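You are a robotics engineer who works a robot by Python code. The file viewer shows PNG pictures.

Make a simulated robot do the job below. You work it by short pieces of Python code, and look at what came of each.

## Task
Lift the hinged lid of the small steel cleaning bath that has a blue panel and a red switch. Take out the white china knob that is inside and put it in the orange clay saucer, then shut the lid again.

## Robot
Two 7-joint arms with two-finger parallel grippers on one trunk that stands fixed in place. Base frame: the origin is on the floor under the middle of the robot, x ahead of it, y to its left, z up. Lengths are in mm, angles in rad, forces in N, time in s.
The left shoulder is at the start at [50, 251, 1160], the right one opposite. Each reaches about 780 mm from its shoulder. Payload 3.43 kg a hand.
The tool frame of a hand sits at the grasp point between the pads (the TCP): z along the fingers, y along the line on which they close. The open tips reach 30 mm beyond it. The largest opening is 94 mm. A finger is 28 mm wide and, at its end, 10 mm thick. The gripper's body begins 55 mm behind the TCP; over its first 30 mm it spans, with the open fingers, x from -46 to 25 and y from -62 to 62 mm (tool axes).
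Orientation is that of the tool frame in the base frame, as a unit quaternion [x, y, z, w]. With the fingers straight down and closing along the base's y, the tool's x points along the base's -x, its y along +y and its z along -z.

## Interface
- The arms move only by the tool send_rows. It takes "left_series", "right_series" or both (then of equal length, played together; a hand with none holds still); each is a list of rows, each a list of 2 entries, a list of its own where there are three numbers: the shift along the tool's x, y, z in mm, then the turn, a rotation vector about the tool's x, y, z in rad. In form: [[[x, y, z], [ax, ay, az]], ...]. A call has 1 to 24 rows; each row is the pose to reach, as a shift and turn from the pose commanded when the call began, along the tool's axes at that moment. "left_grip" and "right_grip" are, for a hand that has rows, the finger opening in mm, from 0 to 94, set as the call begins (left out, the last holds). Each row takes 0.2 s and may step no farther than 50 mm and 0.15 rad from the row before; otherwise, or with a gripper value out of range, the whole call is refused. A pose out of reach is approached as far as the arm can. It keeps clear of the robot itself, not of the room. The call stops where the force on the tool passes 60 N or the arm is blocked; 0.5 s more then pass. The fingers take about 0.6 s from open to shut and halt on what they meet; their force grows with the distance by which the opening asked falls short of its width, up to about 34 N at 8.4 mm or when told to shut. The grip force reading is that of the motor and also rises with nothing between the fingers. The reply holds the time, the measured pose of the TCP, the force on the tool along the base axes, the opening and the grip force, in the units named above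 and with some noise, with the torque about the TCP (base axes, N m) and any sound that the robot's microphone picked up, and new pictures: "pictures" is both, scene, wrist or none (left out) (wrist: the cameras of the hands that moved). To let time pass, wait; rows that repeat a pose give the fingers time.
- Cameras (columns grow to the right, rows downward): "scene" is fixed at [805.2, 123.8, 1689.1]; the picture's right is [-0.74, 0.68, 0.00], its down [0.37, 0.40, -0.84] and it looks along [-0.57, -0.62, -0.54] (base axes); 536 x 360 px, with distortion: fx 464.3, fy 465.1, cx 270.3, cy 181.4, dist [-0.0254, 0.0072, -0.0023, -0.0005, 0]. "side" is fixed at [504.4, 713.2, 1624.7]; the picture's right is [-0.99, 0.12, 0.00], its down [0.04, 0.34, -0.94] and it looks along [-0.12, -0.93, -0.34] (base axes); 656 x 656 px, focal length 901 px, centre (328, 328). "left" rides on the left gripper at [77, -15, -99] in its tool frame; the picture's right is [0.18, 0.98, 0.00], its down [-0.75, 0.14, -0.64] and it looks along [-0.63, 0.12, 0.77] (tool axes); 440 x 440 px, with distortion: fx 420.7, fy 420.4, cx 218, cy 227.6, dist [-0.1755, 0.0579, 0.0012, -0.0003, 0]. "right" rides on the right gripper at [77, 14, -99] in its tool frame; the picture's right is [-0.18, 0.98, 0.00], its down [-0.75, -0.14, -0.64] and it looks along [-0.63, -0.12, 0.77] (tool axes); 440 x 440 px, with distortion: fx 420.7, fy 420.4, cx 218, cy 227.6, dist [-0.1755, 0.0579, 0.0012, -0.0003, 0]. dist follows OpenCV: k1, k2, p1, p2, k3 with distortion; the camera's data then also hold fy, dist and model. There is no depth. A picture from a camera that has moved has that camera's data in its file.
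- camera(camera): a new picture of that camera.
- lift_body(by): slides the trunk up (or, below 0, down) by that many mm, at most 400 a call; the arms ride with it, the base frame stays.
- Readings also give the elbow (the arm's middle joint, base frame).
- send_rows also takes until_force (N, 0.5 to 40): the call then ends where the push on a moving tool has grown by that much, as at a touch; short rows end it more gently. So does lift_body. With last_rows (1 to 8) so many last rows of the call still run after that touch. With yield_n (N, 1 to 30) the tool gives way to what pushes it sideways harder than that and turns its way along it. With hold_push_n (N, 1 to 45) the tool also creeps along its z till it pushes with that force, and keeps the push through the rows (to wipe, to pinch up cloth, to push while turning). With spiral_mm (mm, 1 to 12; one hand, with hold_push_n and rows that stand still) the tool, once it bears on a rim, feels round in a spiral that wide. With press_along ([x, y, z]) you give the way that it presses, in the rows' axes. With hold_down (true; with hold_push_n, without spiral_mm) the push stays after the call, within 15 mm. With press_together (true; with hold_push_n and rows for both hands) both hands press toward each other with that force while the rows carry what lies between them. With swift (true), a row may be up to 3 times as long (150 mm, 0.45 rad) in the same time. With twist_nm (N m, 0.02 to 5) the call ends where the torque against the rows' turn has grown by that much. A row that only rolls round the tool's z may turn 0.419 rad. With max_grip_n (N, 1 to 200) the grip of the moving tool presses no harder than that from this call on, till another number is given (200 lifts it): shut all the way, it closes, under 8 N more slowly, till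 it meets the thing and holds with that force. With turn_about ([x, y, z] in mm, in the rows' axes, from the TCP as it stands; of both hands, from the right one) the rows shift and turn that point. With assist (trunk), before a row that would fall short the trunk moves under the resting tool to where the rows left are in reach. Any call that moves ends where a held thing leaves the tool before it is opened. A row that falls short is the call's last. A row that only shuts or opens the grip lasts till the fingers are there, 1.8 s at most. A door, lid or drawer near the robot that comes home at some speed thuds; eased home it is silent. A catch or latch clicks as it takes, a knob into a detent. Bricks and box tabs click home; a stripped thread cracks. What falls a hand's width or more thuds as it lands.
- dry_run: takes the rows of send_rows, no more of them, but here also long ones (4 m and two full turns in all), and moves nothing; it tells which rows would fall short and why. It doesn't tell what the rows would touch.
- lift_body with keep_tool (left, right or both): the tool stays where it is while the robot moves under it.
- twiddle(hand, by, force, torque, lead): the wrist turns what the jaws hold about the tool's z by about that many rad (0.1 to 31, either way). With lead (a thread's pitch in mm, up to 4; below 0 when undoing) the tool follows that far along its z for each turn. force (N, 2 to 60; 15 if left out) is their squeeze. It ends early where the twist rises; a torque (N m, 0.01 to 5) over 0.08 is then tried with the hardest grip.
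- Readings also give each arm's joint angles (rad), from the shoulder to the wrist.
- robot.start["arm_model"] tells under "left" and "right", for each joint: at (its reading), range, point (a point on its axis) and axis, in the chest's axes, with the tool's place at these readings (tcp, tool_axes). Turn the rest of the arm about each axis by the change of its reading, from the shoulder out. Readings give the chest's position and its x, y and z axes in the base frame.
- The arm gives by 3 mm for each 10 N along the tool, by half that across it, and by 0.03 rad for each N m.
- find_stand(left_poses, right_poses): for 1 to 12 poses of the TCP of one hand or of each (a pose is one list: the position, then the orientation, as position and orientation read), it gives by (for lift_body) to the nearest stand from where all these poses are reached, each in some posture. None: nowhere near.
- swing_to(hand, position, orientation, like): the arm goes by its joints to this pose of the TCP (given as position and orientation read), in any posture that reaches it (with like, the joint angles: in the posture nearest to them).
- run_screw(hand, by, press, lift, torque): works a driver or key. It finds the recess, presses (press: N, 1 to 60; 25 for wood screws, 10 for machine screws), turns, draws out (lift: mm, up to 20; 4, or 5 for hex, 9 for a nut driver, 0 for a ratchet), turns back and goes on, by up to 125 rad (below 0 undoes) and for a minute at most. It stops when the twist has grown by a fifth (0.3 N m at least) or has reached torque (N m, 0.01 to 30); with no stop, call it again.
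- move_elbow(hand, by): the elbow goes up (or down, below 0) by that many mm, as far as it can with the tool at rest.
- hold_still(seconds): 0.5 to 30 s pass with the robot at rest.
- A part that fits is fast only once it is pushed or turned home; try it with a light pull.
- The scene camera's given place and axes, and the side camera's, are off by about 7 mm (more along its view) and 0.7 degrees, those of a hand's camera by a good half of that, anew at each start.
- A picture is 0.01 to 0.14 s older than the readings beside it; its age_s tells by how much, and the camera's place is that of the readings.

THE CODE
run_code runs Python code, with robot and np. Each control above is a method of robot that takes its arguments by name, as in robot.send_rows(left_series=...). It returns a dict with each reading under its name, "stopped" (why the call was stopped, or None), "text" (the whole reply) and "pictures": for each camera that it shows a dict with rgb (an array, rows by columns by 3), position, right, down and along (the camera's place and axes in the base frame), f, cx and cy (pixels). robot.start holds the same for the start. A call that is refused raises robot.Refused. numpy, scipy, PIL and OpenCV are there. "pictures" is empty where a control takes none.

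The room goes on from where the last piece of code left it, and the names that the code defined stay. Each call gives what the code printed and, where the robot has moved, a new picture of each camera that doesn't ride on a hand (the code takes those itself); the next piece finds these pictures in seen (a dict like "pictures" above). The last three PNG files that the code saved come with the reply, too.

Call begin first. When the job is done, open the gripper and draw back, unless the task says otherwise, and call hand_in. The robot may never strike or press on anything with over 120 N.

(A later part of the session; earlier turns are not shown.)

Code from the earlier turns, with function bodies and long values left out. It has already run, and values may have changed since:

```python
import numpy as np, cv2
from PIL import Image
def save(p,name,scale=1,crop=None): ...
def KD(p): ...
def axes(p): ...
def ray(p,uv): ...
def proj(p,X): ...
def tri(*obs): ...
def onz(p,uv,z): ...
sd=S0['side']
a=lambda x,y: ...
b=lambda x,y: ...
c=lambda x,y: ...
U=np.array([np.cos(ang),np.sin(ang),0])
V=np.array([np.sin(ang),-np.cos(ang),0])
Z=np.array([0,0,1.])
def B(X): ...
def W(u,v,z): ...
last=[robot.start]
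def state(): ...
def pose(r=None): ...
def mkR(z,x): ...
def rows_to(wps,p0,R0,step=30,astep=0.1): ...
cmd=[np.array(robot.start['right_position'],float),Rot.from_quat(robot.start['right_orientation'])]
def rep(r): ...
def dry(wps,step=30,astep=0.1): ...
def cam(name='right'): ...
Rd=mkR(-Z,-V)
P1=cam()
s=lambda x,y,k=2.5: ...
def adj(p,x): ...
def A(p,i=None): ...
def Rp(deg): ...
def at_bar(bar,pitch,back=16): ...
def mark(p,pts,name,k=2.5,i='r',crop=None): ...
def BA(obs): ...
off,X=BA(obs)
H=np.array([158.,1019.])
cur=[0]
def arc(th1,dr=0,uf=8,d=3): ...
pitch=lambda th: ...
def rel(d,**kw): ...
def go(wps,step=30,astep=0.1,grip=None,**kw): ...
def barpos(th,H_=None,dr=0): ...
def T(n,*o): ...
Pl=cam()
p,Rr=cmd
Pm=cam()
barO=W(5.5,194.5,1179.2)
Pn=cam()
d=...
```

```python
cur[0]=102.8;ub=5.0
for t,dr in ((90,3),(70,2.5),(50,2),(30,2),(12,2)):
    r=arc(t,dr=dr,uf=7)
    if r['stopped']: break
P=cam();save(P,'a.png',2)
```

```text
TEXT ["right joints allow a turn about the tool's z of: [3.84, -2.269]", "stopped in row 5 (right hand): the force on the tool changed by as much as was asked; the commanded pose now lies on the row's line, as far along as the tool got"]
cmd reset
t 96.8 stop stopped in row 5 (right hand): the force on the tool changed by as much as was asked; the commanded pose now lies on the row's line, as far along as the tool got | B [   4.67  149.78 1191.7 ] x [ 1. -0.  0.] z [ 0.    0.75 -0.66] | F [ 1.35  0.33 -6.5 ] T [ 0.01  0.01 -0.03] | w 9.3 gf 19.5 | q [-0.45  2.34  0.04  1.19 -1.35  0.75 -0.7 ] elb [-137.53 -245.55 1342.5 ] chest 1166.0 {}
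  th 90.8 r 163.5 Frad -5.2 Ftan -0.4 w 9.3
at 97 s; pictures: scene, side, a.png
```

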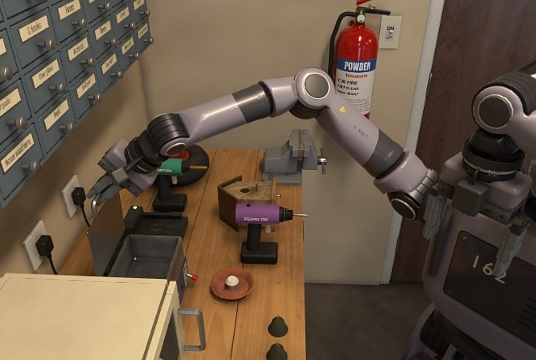

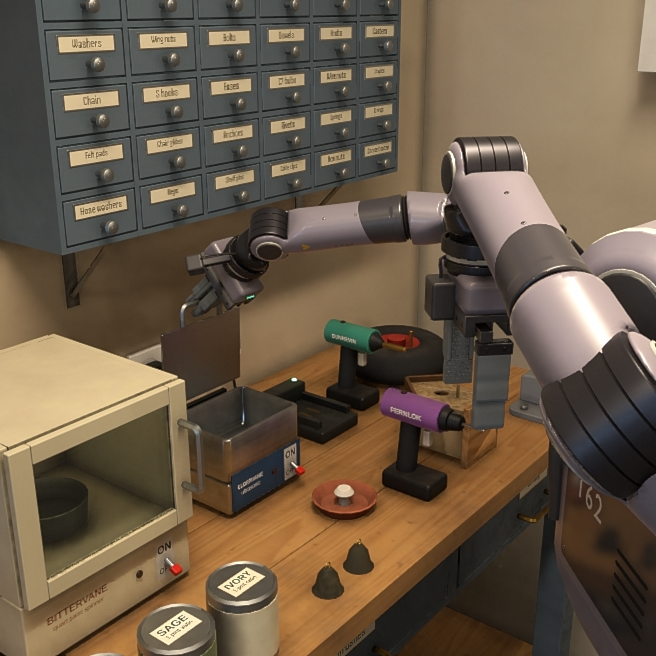

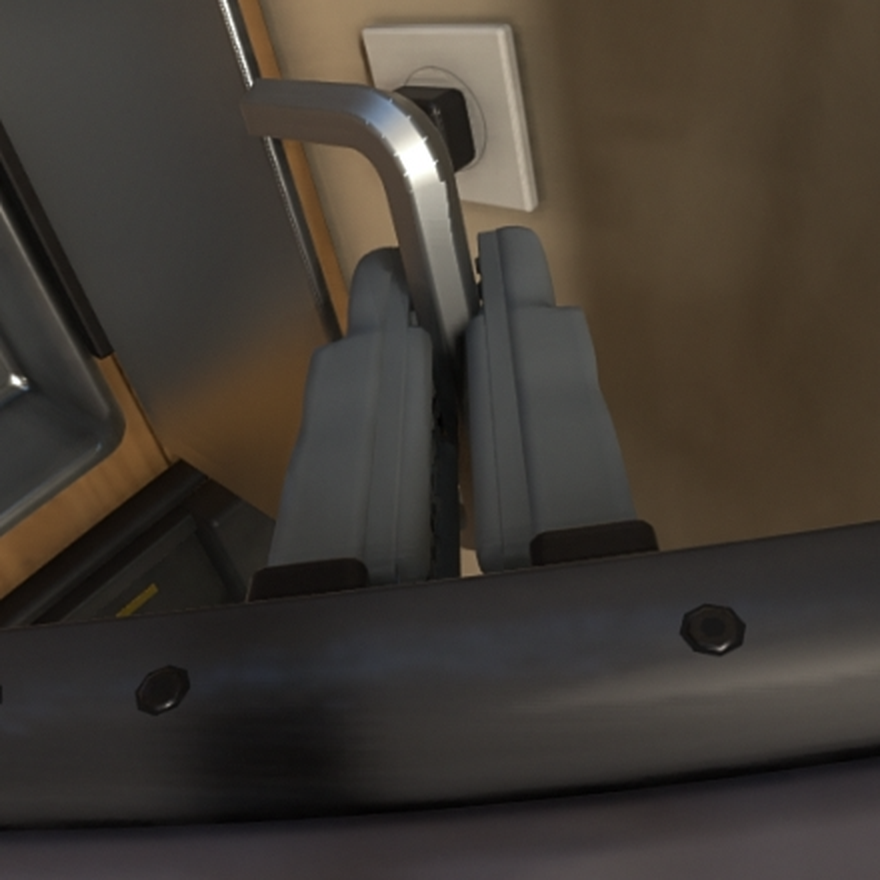

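```python
dr=-2.0
def frad():
    p,Rr=pose();dd=B(p+Rr.apply([0,0,14]))[1:]-H
    f=np.array([V,Z])@np.array(last[0]['right_ft_force']);return f@dd/np.linalg.norm(dd)
for t in (82,70,55,40,25,12):
    r=arc(t,dr=dr,uf=9)
    if r['stopped']: break
    dr+=float(np.clip(0.3*frad(),-1.5,1.5)); print('dr',dr)
P=cam();save(P,'a.png',2)
```

```text
TEXT ["right joints allow a turn about the tool's z of: [3.665, -2.443]"]
t 98.7 stop None | B [   3.37  123.92 1189.4 ] x [1. 0. 0.] z [-0.    0.77 -0.64] | F [-2.55 -0.38 -1.7 ] T [-0.09  0.01 -0.08] | w 9.4 gf 19.1 | q [-0.33  2.33 -0.01  1.36 -1.51  0.76 -0.54] elb [-154.34 -256.92 1351.1 ] chest 1166.0 {}
  th 81.8 r 163.1 Frad -1.3 Ftan 0.1 w 9.3
dr -2.3997095412199485
TEXT ["right joints allow a turn about the tool's z of: [3.491, -2.618]"]
t 101.1 stop None | B [   3.67   92.93 1180.4 ] x [1. 0. 0.] z [-0.    0.79 -0.62] | F [-3.01  1.68 -1.7 ] T [-0.1   0.    0.02] | w 9.4 gf 19.3 | q [-0.2   2.31 -0.07  1.57 -1.69  0.79 -0.35] elb [-180.2  -275.36 1354.9 ] chest 1166.3 {}
  th 70.5 r 162.0 Frad -0.2 Ftan 1.6 w 9.3
dr -2.4716694201446954
TEXT ["right joints allow a turn about the tool's z of: [3.316, -2.967]"]
t 103.8 stop None | B [   2.96   56.1  1161.1 ] x [ 1.  0. -0.] z [-0.    0.81 -0.59] | F [-4.    1.98 -2.5 ] T [-0.06 -0.03  0.02] | w 9.4 gf 19.5 | q [-0.09  2.32 -0.16  1.79 -1.88  0.8  -0.11] elb [-192.53 -289.36 1362.6 ] chest 1165.3 {}
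  th 55.9 r 161.6 Frad -2.4 Ftan -0.1 w 9.3
dr -3.2039970764981067
TEXT ["right joints allow a turn about the tool's z of: [3.316, -3.316]"]
t 106.5 stop None | B [   3.38   23.28 1133.6 ] x [ 1.  0. -0.] z [-0.01  0.83 -0.56] | F [-4.42  1.99 -1.3 ] T [-0.11  0.06 -0.04] | w 9.4 gf 18.9 | q [-0.03  2.29 -0.22  1.98 -2.1   0.86  0.12] elb [-204.96 -292.04 1355.8 ] chest 1165.3 {}
  th 40.9 r 163.0 Frad -2.6 Ftan -0.0 w 9.3
dr -3.973201315463996
TEXT ["right joints allow a turn about the tool's z of: [3.142, -3.665]"]
t 109.1 stop None | B [   3.74   -0.7  1097.9 ] x [ 1.  0. -0.] z [-0.    0.84 -0.54] | F [-2.62 -0.31  0.5 ] T [-0.12 -0.03  0.  ] | w 9.4 gf 19.2 | q [-0.04  2.22 -0.26  2.11 -2.31  0.95  0.29] elb [-213.71 -283.12 1340.6 ] chest 1165.3 {}
  th 25.9 r 163.3 Frad -0.4 Ftan 0.5 w 9.3
dr -4.100051391413099
TEXT ["right joints allow a turn about the tool's z of: [2.967, -3.84]"]
t 111.6 stop None | B [   3.86   -9.76 1063.5 ] x [ 1.    0.   -0.01] z [-0.01  0.86 -0.52] | F [-3.54 -0.36  1.1 ] T [-0.08 -0.06  0.  ] | w 9.4 gf 19.0 | q [-0.1   2.14 -0.27  2.17 -2.48  1.03  0.41] elb [-221.45 -268.34 1321.6 ] chest 1165.5 {}
  th 13.5 r 160.2 Frad 1.1 Ftan 1.4 w 9.3
dr -3.7631051155625337
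at 112 s; pictures: scene, side, a.png
```

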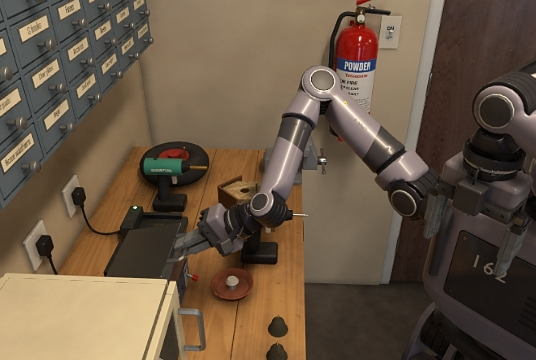

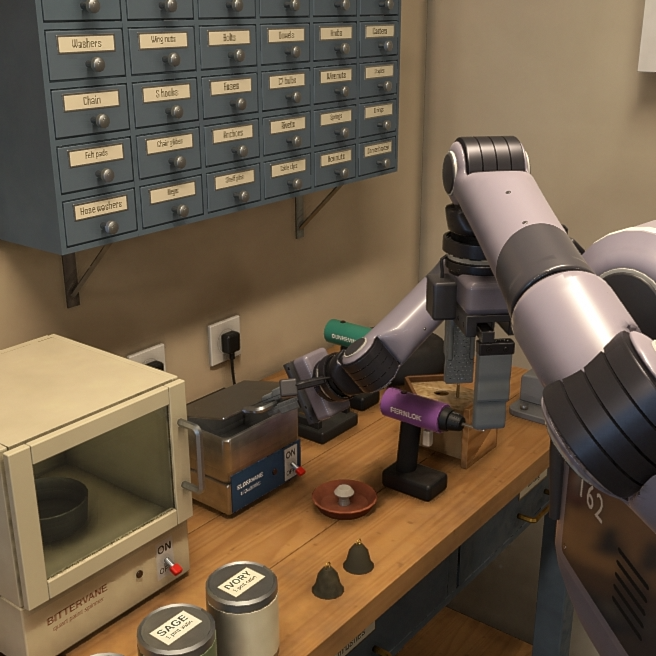

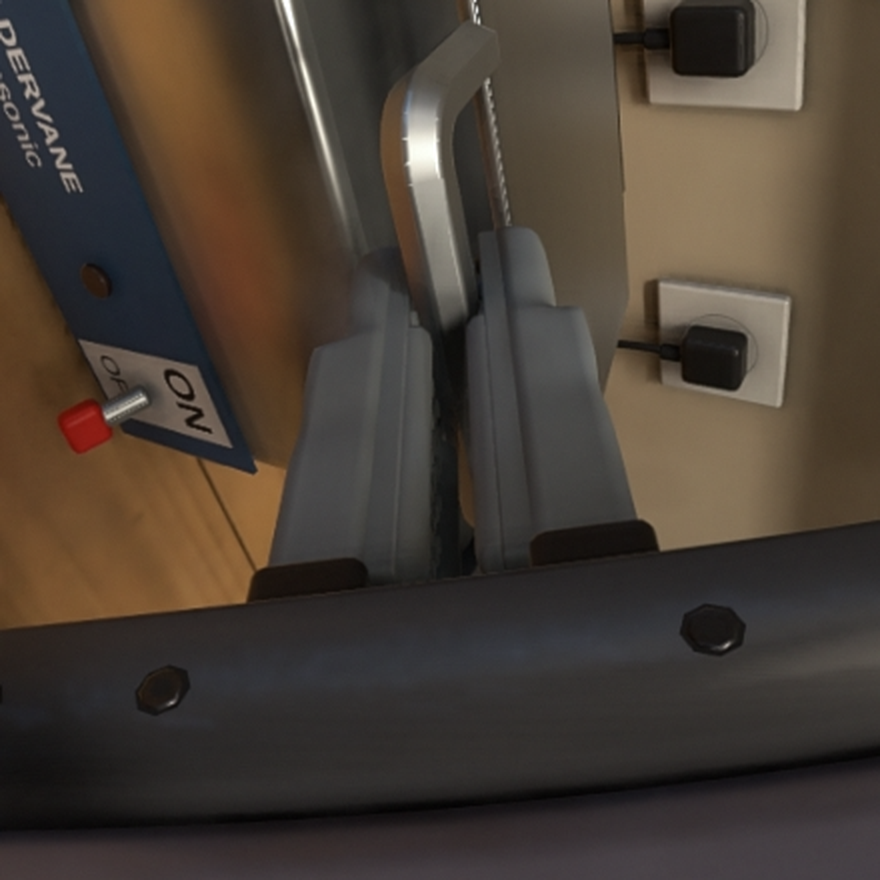

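```python
ub=4.0
r=arc(3,dr=dr,uf=5,d=1.5)
if not r['stopped']: r=arc(-3,dr=dr,uf=3.5,d=0.5)
P=cam();save(P,'a.png',2)
```

```text
TEXT ["right joints allow a turn about the tool's z of: [2.967, -4.014]"]
t 113.6 stop None | B [   3.85  -14.64 1038.5 ] x [ 1. -0. -0.] z [ 0.    0.87 -0.5 ] | F [-0.16 -1.13  0.  ] T [-0.09 -0.03 -0.01] | w 9.4 gf 19.1 | q [-0.16  2.07 -0.27  2.19 -2.62  1.09  0.47] elb [-218.99 -257.21 1297.4 ] chest 1165.5 {}
  th 4.5 r 161.0 Frad 0.9 Ftan -0.5 w 9.3
TEXT ["right joints allow a turn about the tool's z of: [2.793, -4.014]", "stopped in row 11 (right hand): the force on the tool changed by as much as was asked; the commanded pose now lies on the row's line, as far along as the tool got"]
cmd reset
t 116.9 stop stopped in row 11 (right hand): the force on the tool changed by as much as was asked; the commanded pose now lies on the row's line, as far along as the tool got | B [   3.43  -14.2  1024.5 ] x [ 1. -0. -0.] z [ 0.    0.87 -0.49] | F [ 0.47 -1.35 -0.8 ] T [-0.06 -0.05 -0.01] | w 9.3 gf 19.0 | q [-0.21  2.04 -0.25  2.19 -2.67  1.11  0.5 ] elb [-222.37 -248.24 1288.1 ] chest 1165.3 {}
  th -0.5 r 160.0 Frad 0.1 Ftan -0.3 w 9.3
at 117 s; pictures: scene, side, a.png
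```

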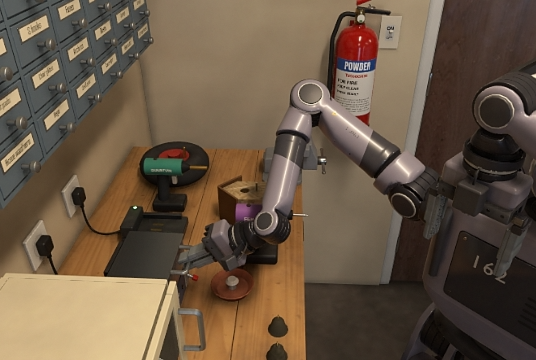

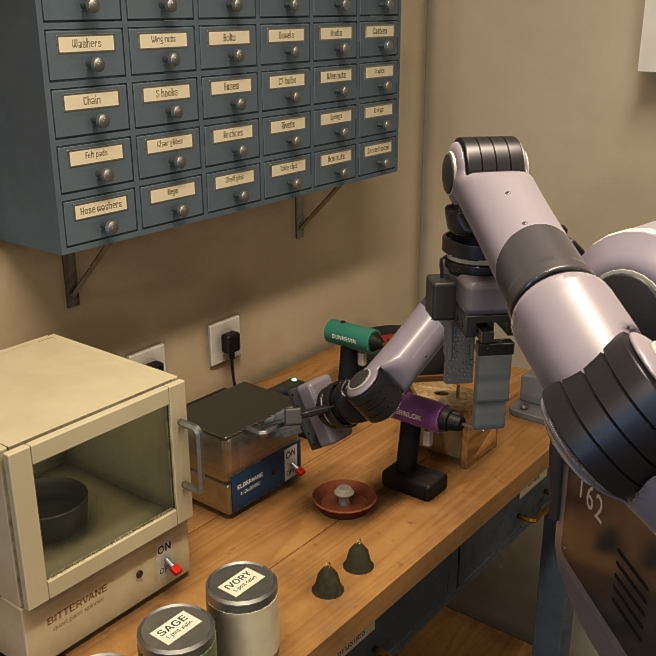

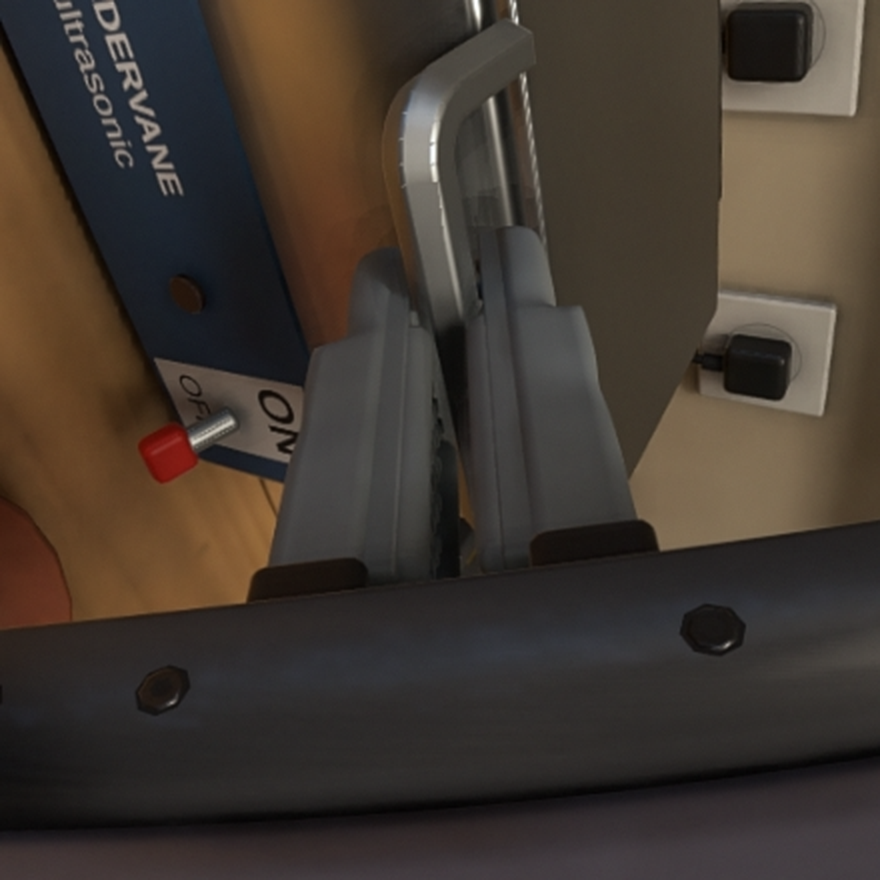

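```python
go([tuple(cmd)],grip=30)
rep(state())
rel([0,0,-45],step=10,until_force=5)
Pq=cam();Pq['id']='r'
mark(Pq,[X[n] for n in X],'a.png',2)
go([(W(5,-90,1120),Rp(50))],step=20)
go([(W(0,-120,1200),Rp(85))],step=25,grip=94,max_grip_n=200)
go([(W(0,-150,1220),Rd)],step=25)
Pr=cam()
Image.fromarray(np.hstack([P1['rgb'],Pr['rgb']])).resize((1760,880),Image.LANCZOS).save('b.png')
s1=cam('side')
Image.fromarray(np.hstack([sd['rgb'][300:620,130:480],s1['rgb'][300:620,130:480]])).resize((1750,800),Image.LANCZOS).save('c.png')
```

```text
TEXT ["right joints allow a turn about the tool's z of: [2.793, -4.014]"]
t 118.2 stop None | B [   3.92  -14.42 1025.2 ] x [ 1. -0. -0.] z [ 0.    0.87 -0.49] | F [ 0.44  0.7  -0.1 ] T [ 0.03 -0.01  0.04] | w 29.4 gf 0.0 | q [-0.21  2.04 -0.25  2.18 -2.67  1.11  0.5 ] elb [-222.37 -248.24 1288.1 ] chest 1165.3 {}
t 118.7 stop None | B [   3.92  -14.57 1025.1 ] x [ 1. -0. -0.] z [ 0.    0.87 -0.49] | F [ 0.35 -0.36 -0.8 ] T [0.01 0.02 0.  ] | w 29.4 gf 0.1 | q [-0.21  2.04 -0.25  2.18 -2.67  1.11  0.5 ] elb [-217.87 -250.02 1288.8 ] chest 1165.3 {}
TEXT ["right joints allow a turn about the tool's z of: [2.793, -4.014]"]
t 120.9 stop None | B [   3.87  -53.96 1046.6 ] x [ 1.   -0.01 -0.  ] z [ 0.    0.87 -0.49] | F [-0.99 -0.27  0.5 ] T [ 0.02 -0.01  0.  ] | w 29.4 gf 0.0 | q [-0.07  2.11 -0.32  2.34 -2.61  1.19  0.53] elb [-229.21 -267.36 1311.1 ] chest 1165.3 {}
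TEXT ["right joints allow a turn about the tool's z of: [3.142, -2.967]"]
t 122.4 stop None | B [   3.67  -89.31 1121.7 ] x [1.   0.   0.01] z [ 0.    0.64 -0.77] | F [0.14 0.14 0.  ] T [-0.02 -0.01  0.02] | w 29.4 gf 0.1 | q [ 0.24  2.29 -0.22  2.24 -1.71  1.06 -0.04] elb [-242.7  -327.52 1358.8 ] chest 1164.9 {}
TEXT ["right joints allow a turn about the tool's z of: [3.84, -2.443]"]
t 124.1 stop None | B [   0.59 -119.95 1201.2 ] x [1. 0. 0.] z [ 0.    0.08 -1.  ] | F [-0.14  0.14 -0.9 ] T [-0.01  0.    0.01] | w 94.2 gf 0.0 | q [ 0.11  2.29  0.05  1.72 -0.9   1.58 -0.62] elb [-222.92 -312.16 1364.8 ] chest 1164.9 {}
TEXT ["right joints allow a turn about the tool's z of: [5.236, -1.047]"]
t 127.8 stop None | B [   0.14 -150.14 1219.4 ] x [ 0.   -1.    0.01] z [ 0.   -0.01 -1.  ] | F [ 0.3   0.84 -1.  ] T [-0.04  0.   -0.02] | w 94.2 gf 0.1 | q [ 0.09  2.12  0.29  1.72 -0.94  1.82 -2.05] elb [-237.82 -290.97 1329.4 ] chest 1167.0 {}
at 128 s; pictures: scene, side, a.png, b.png, c.png
```

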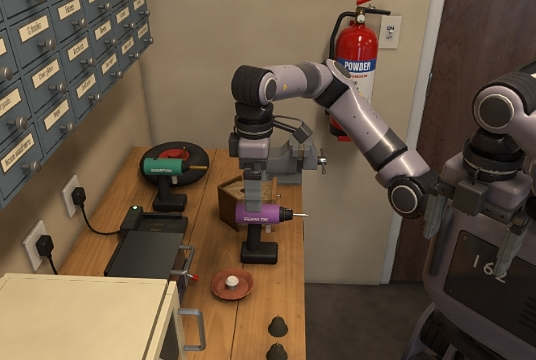

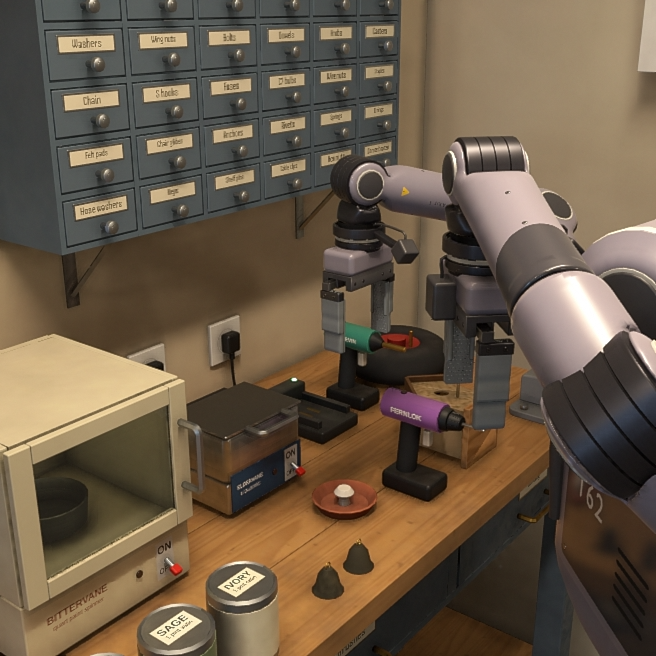

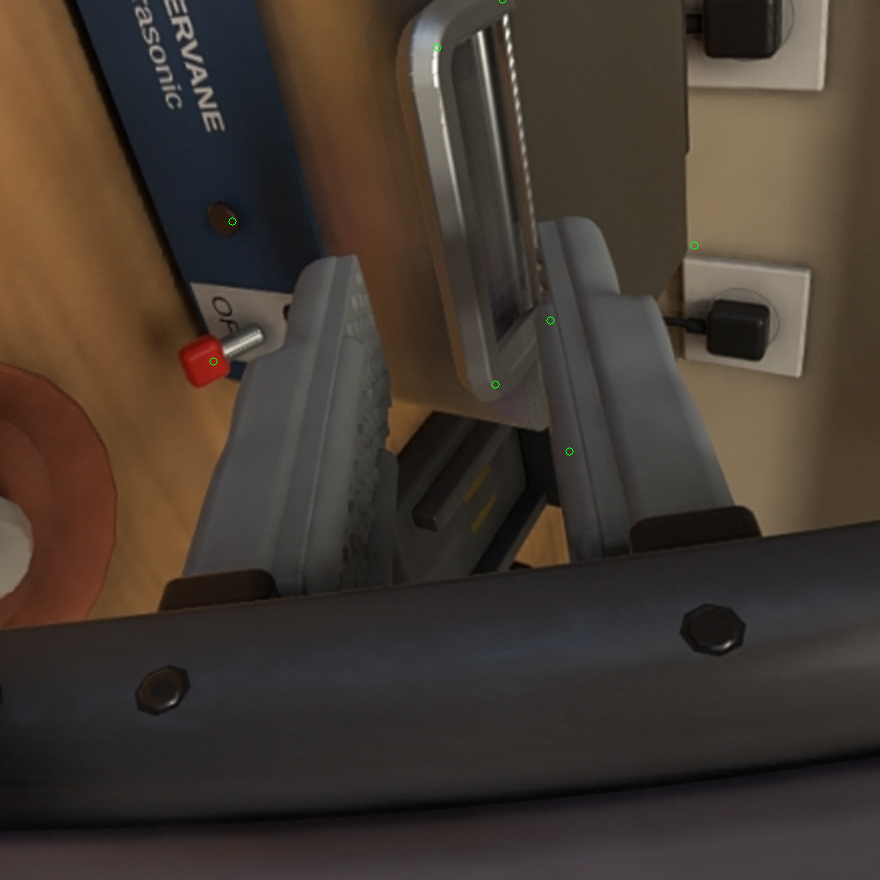

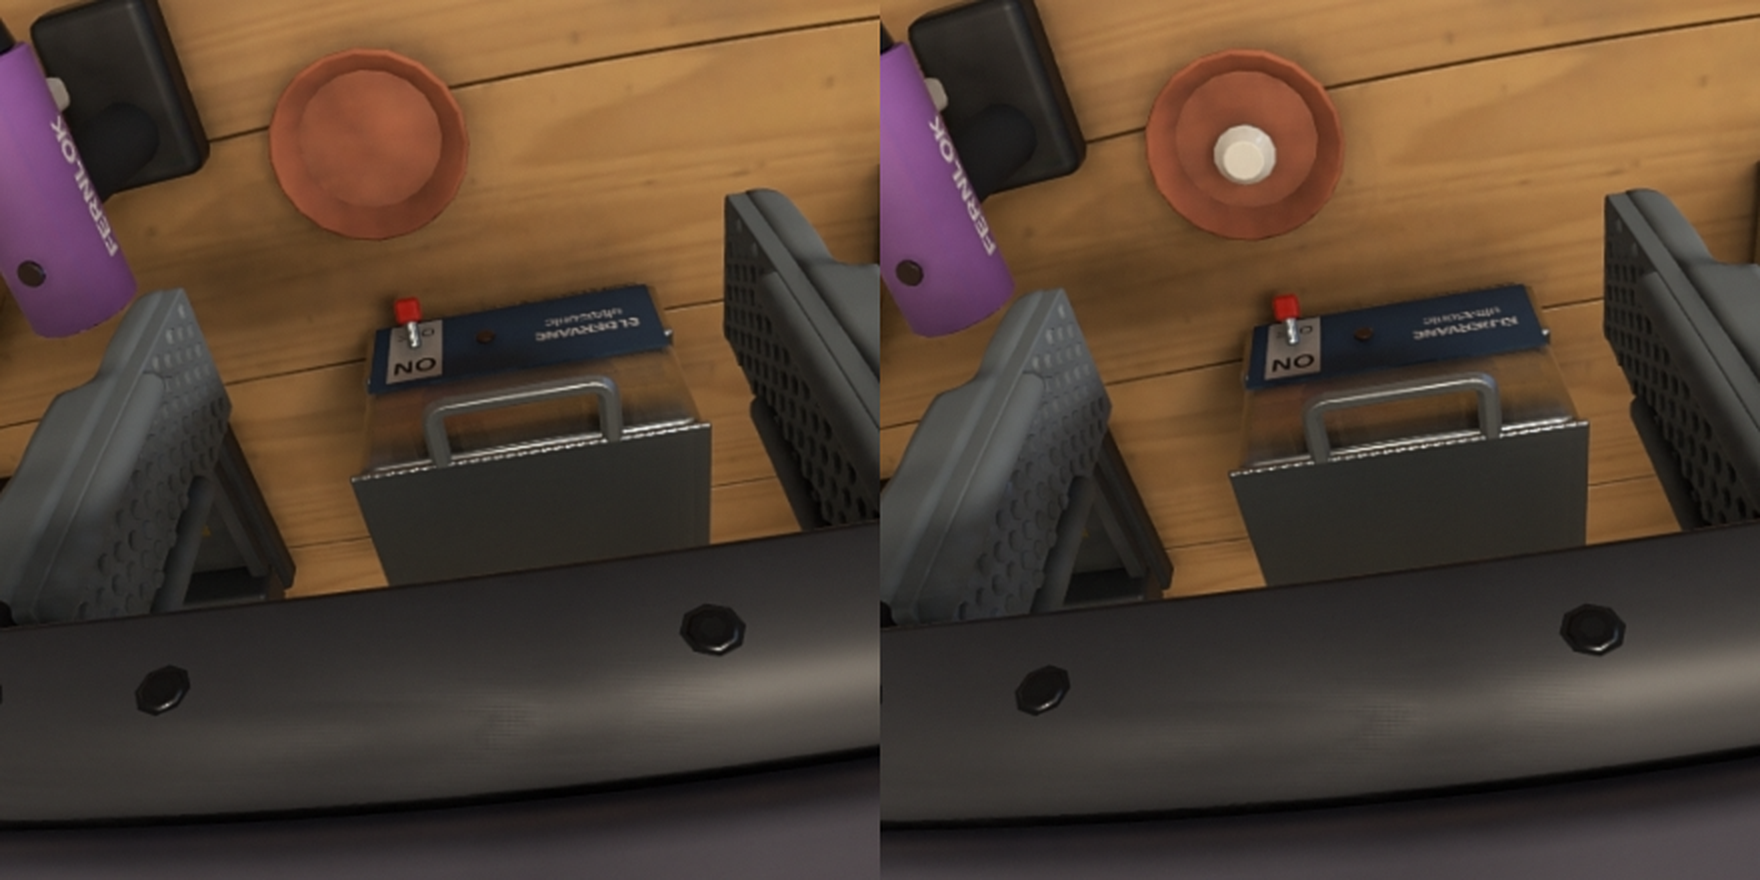

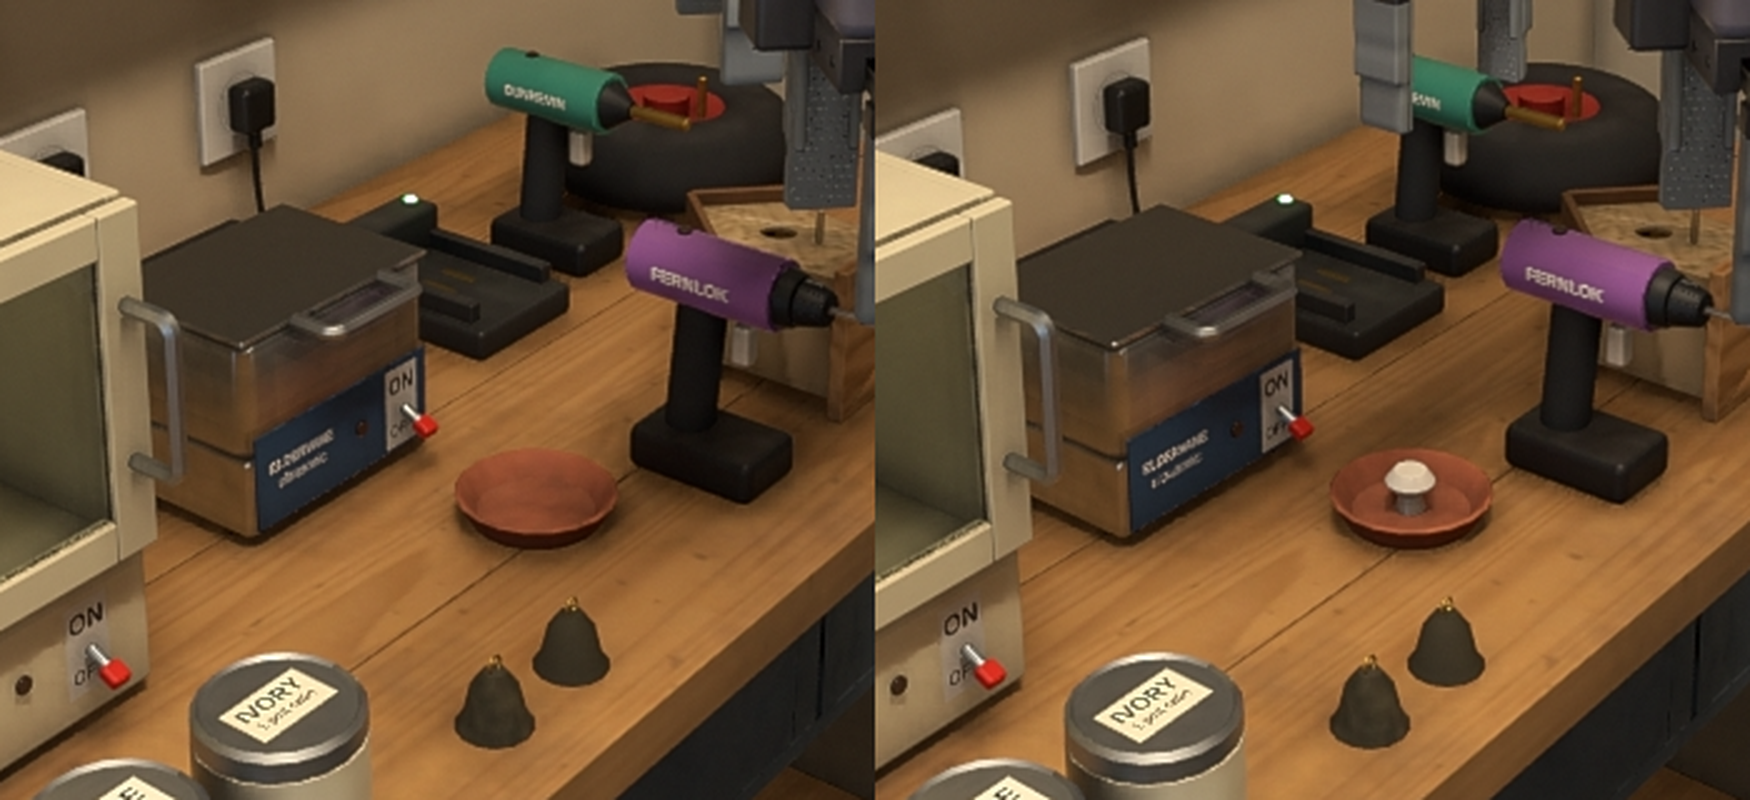

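Request:
hand_in()

```text
Handed in.
```

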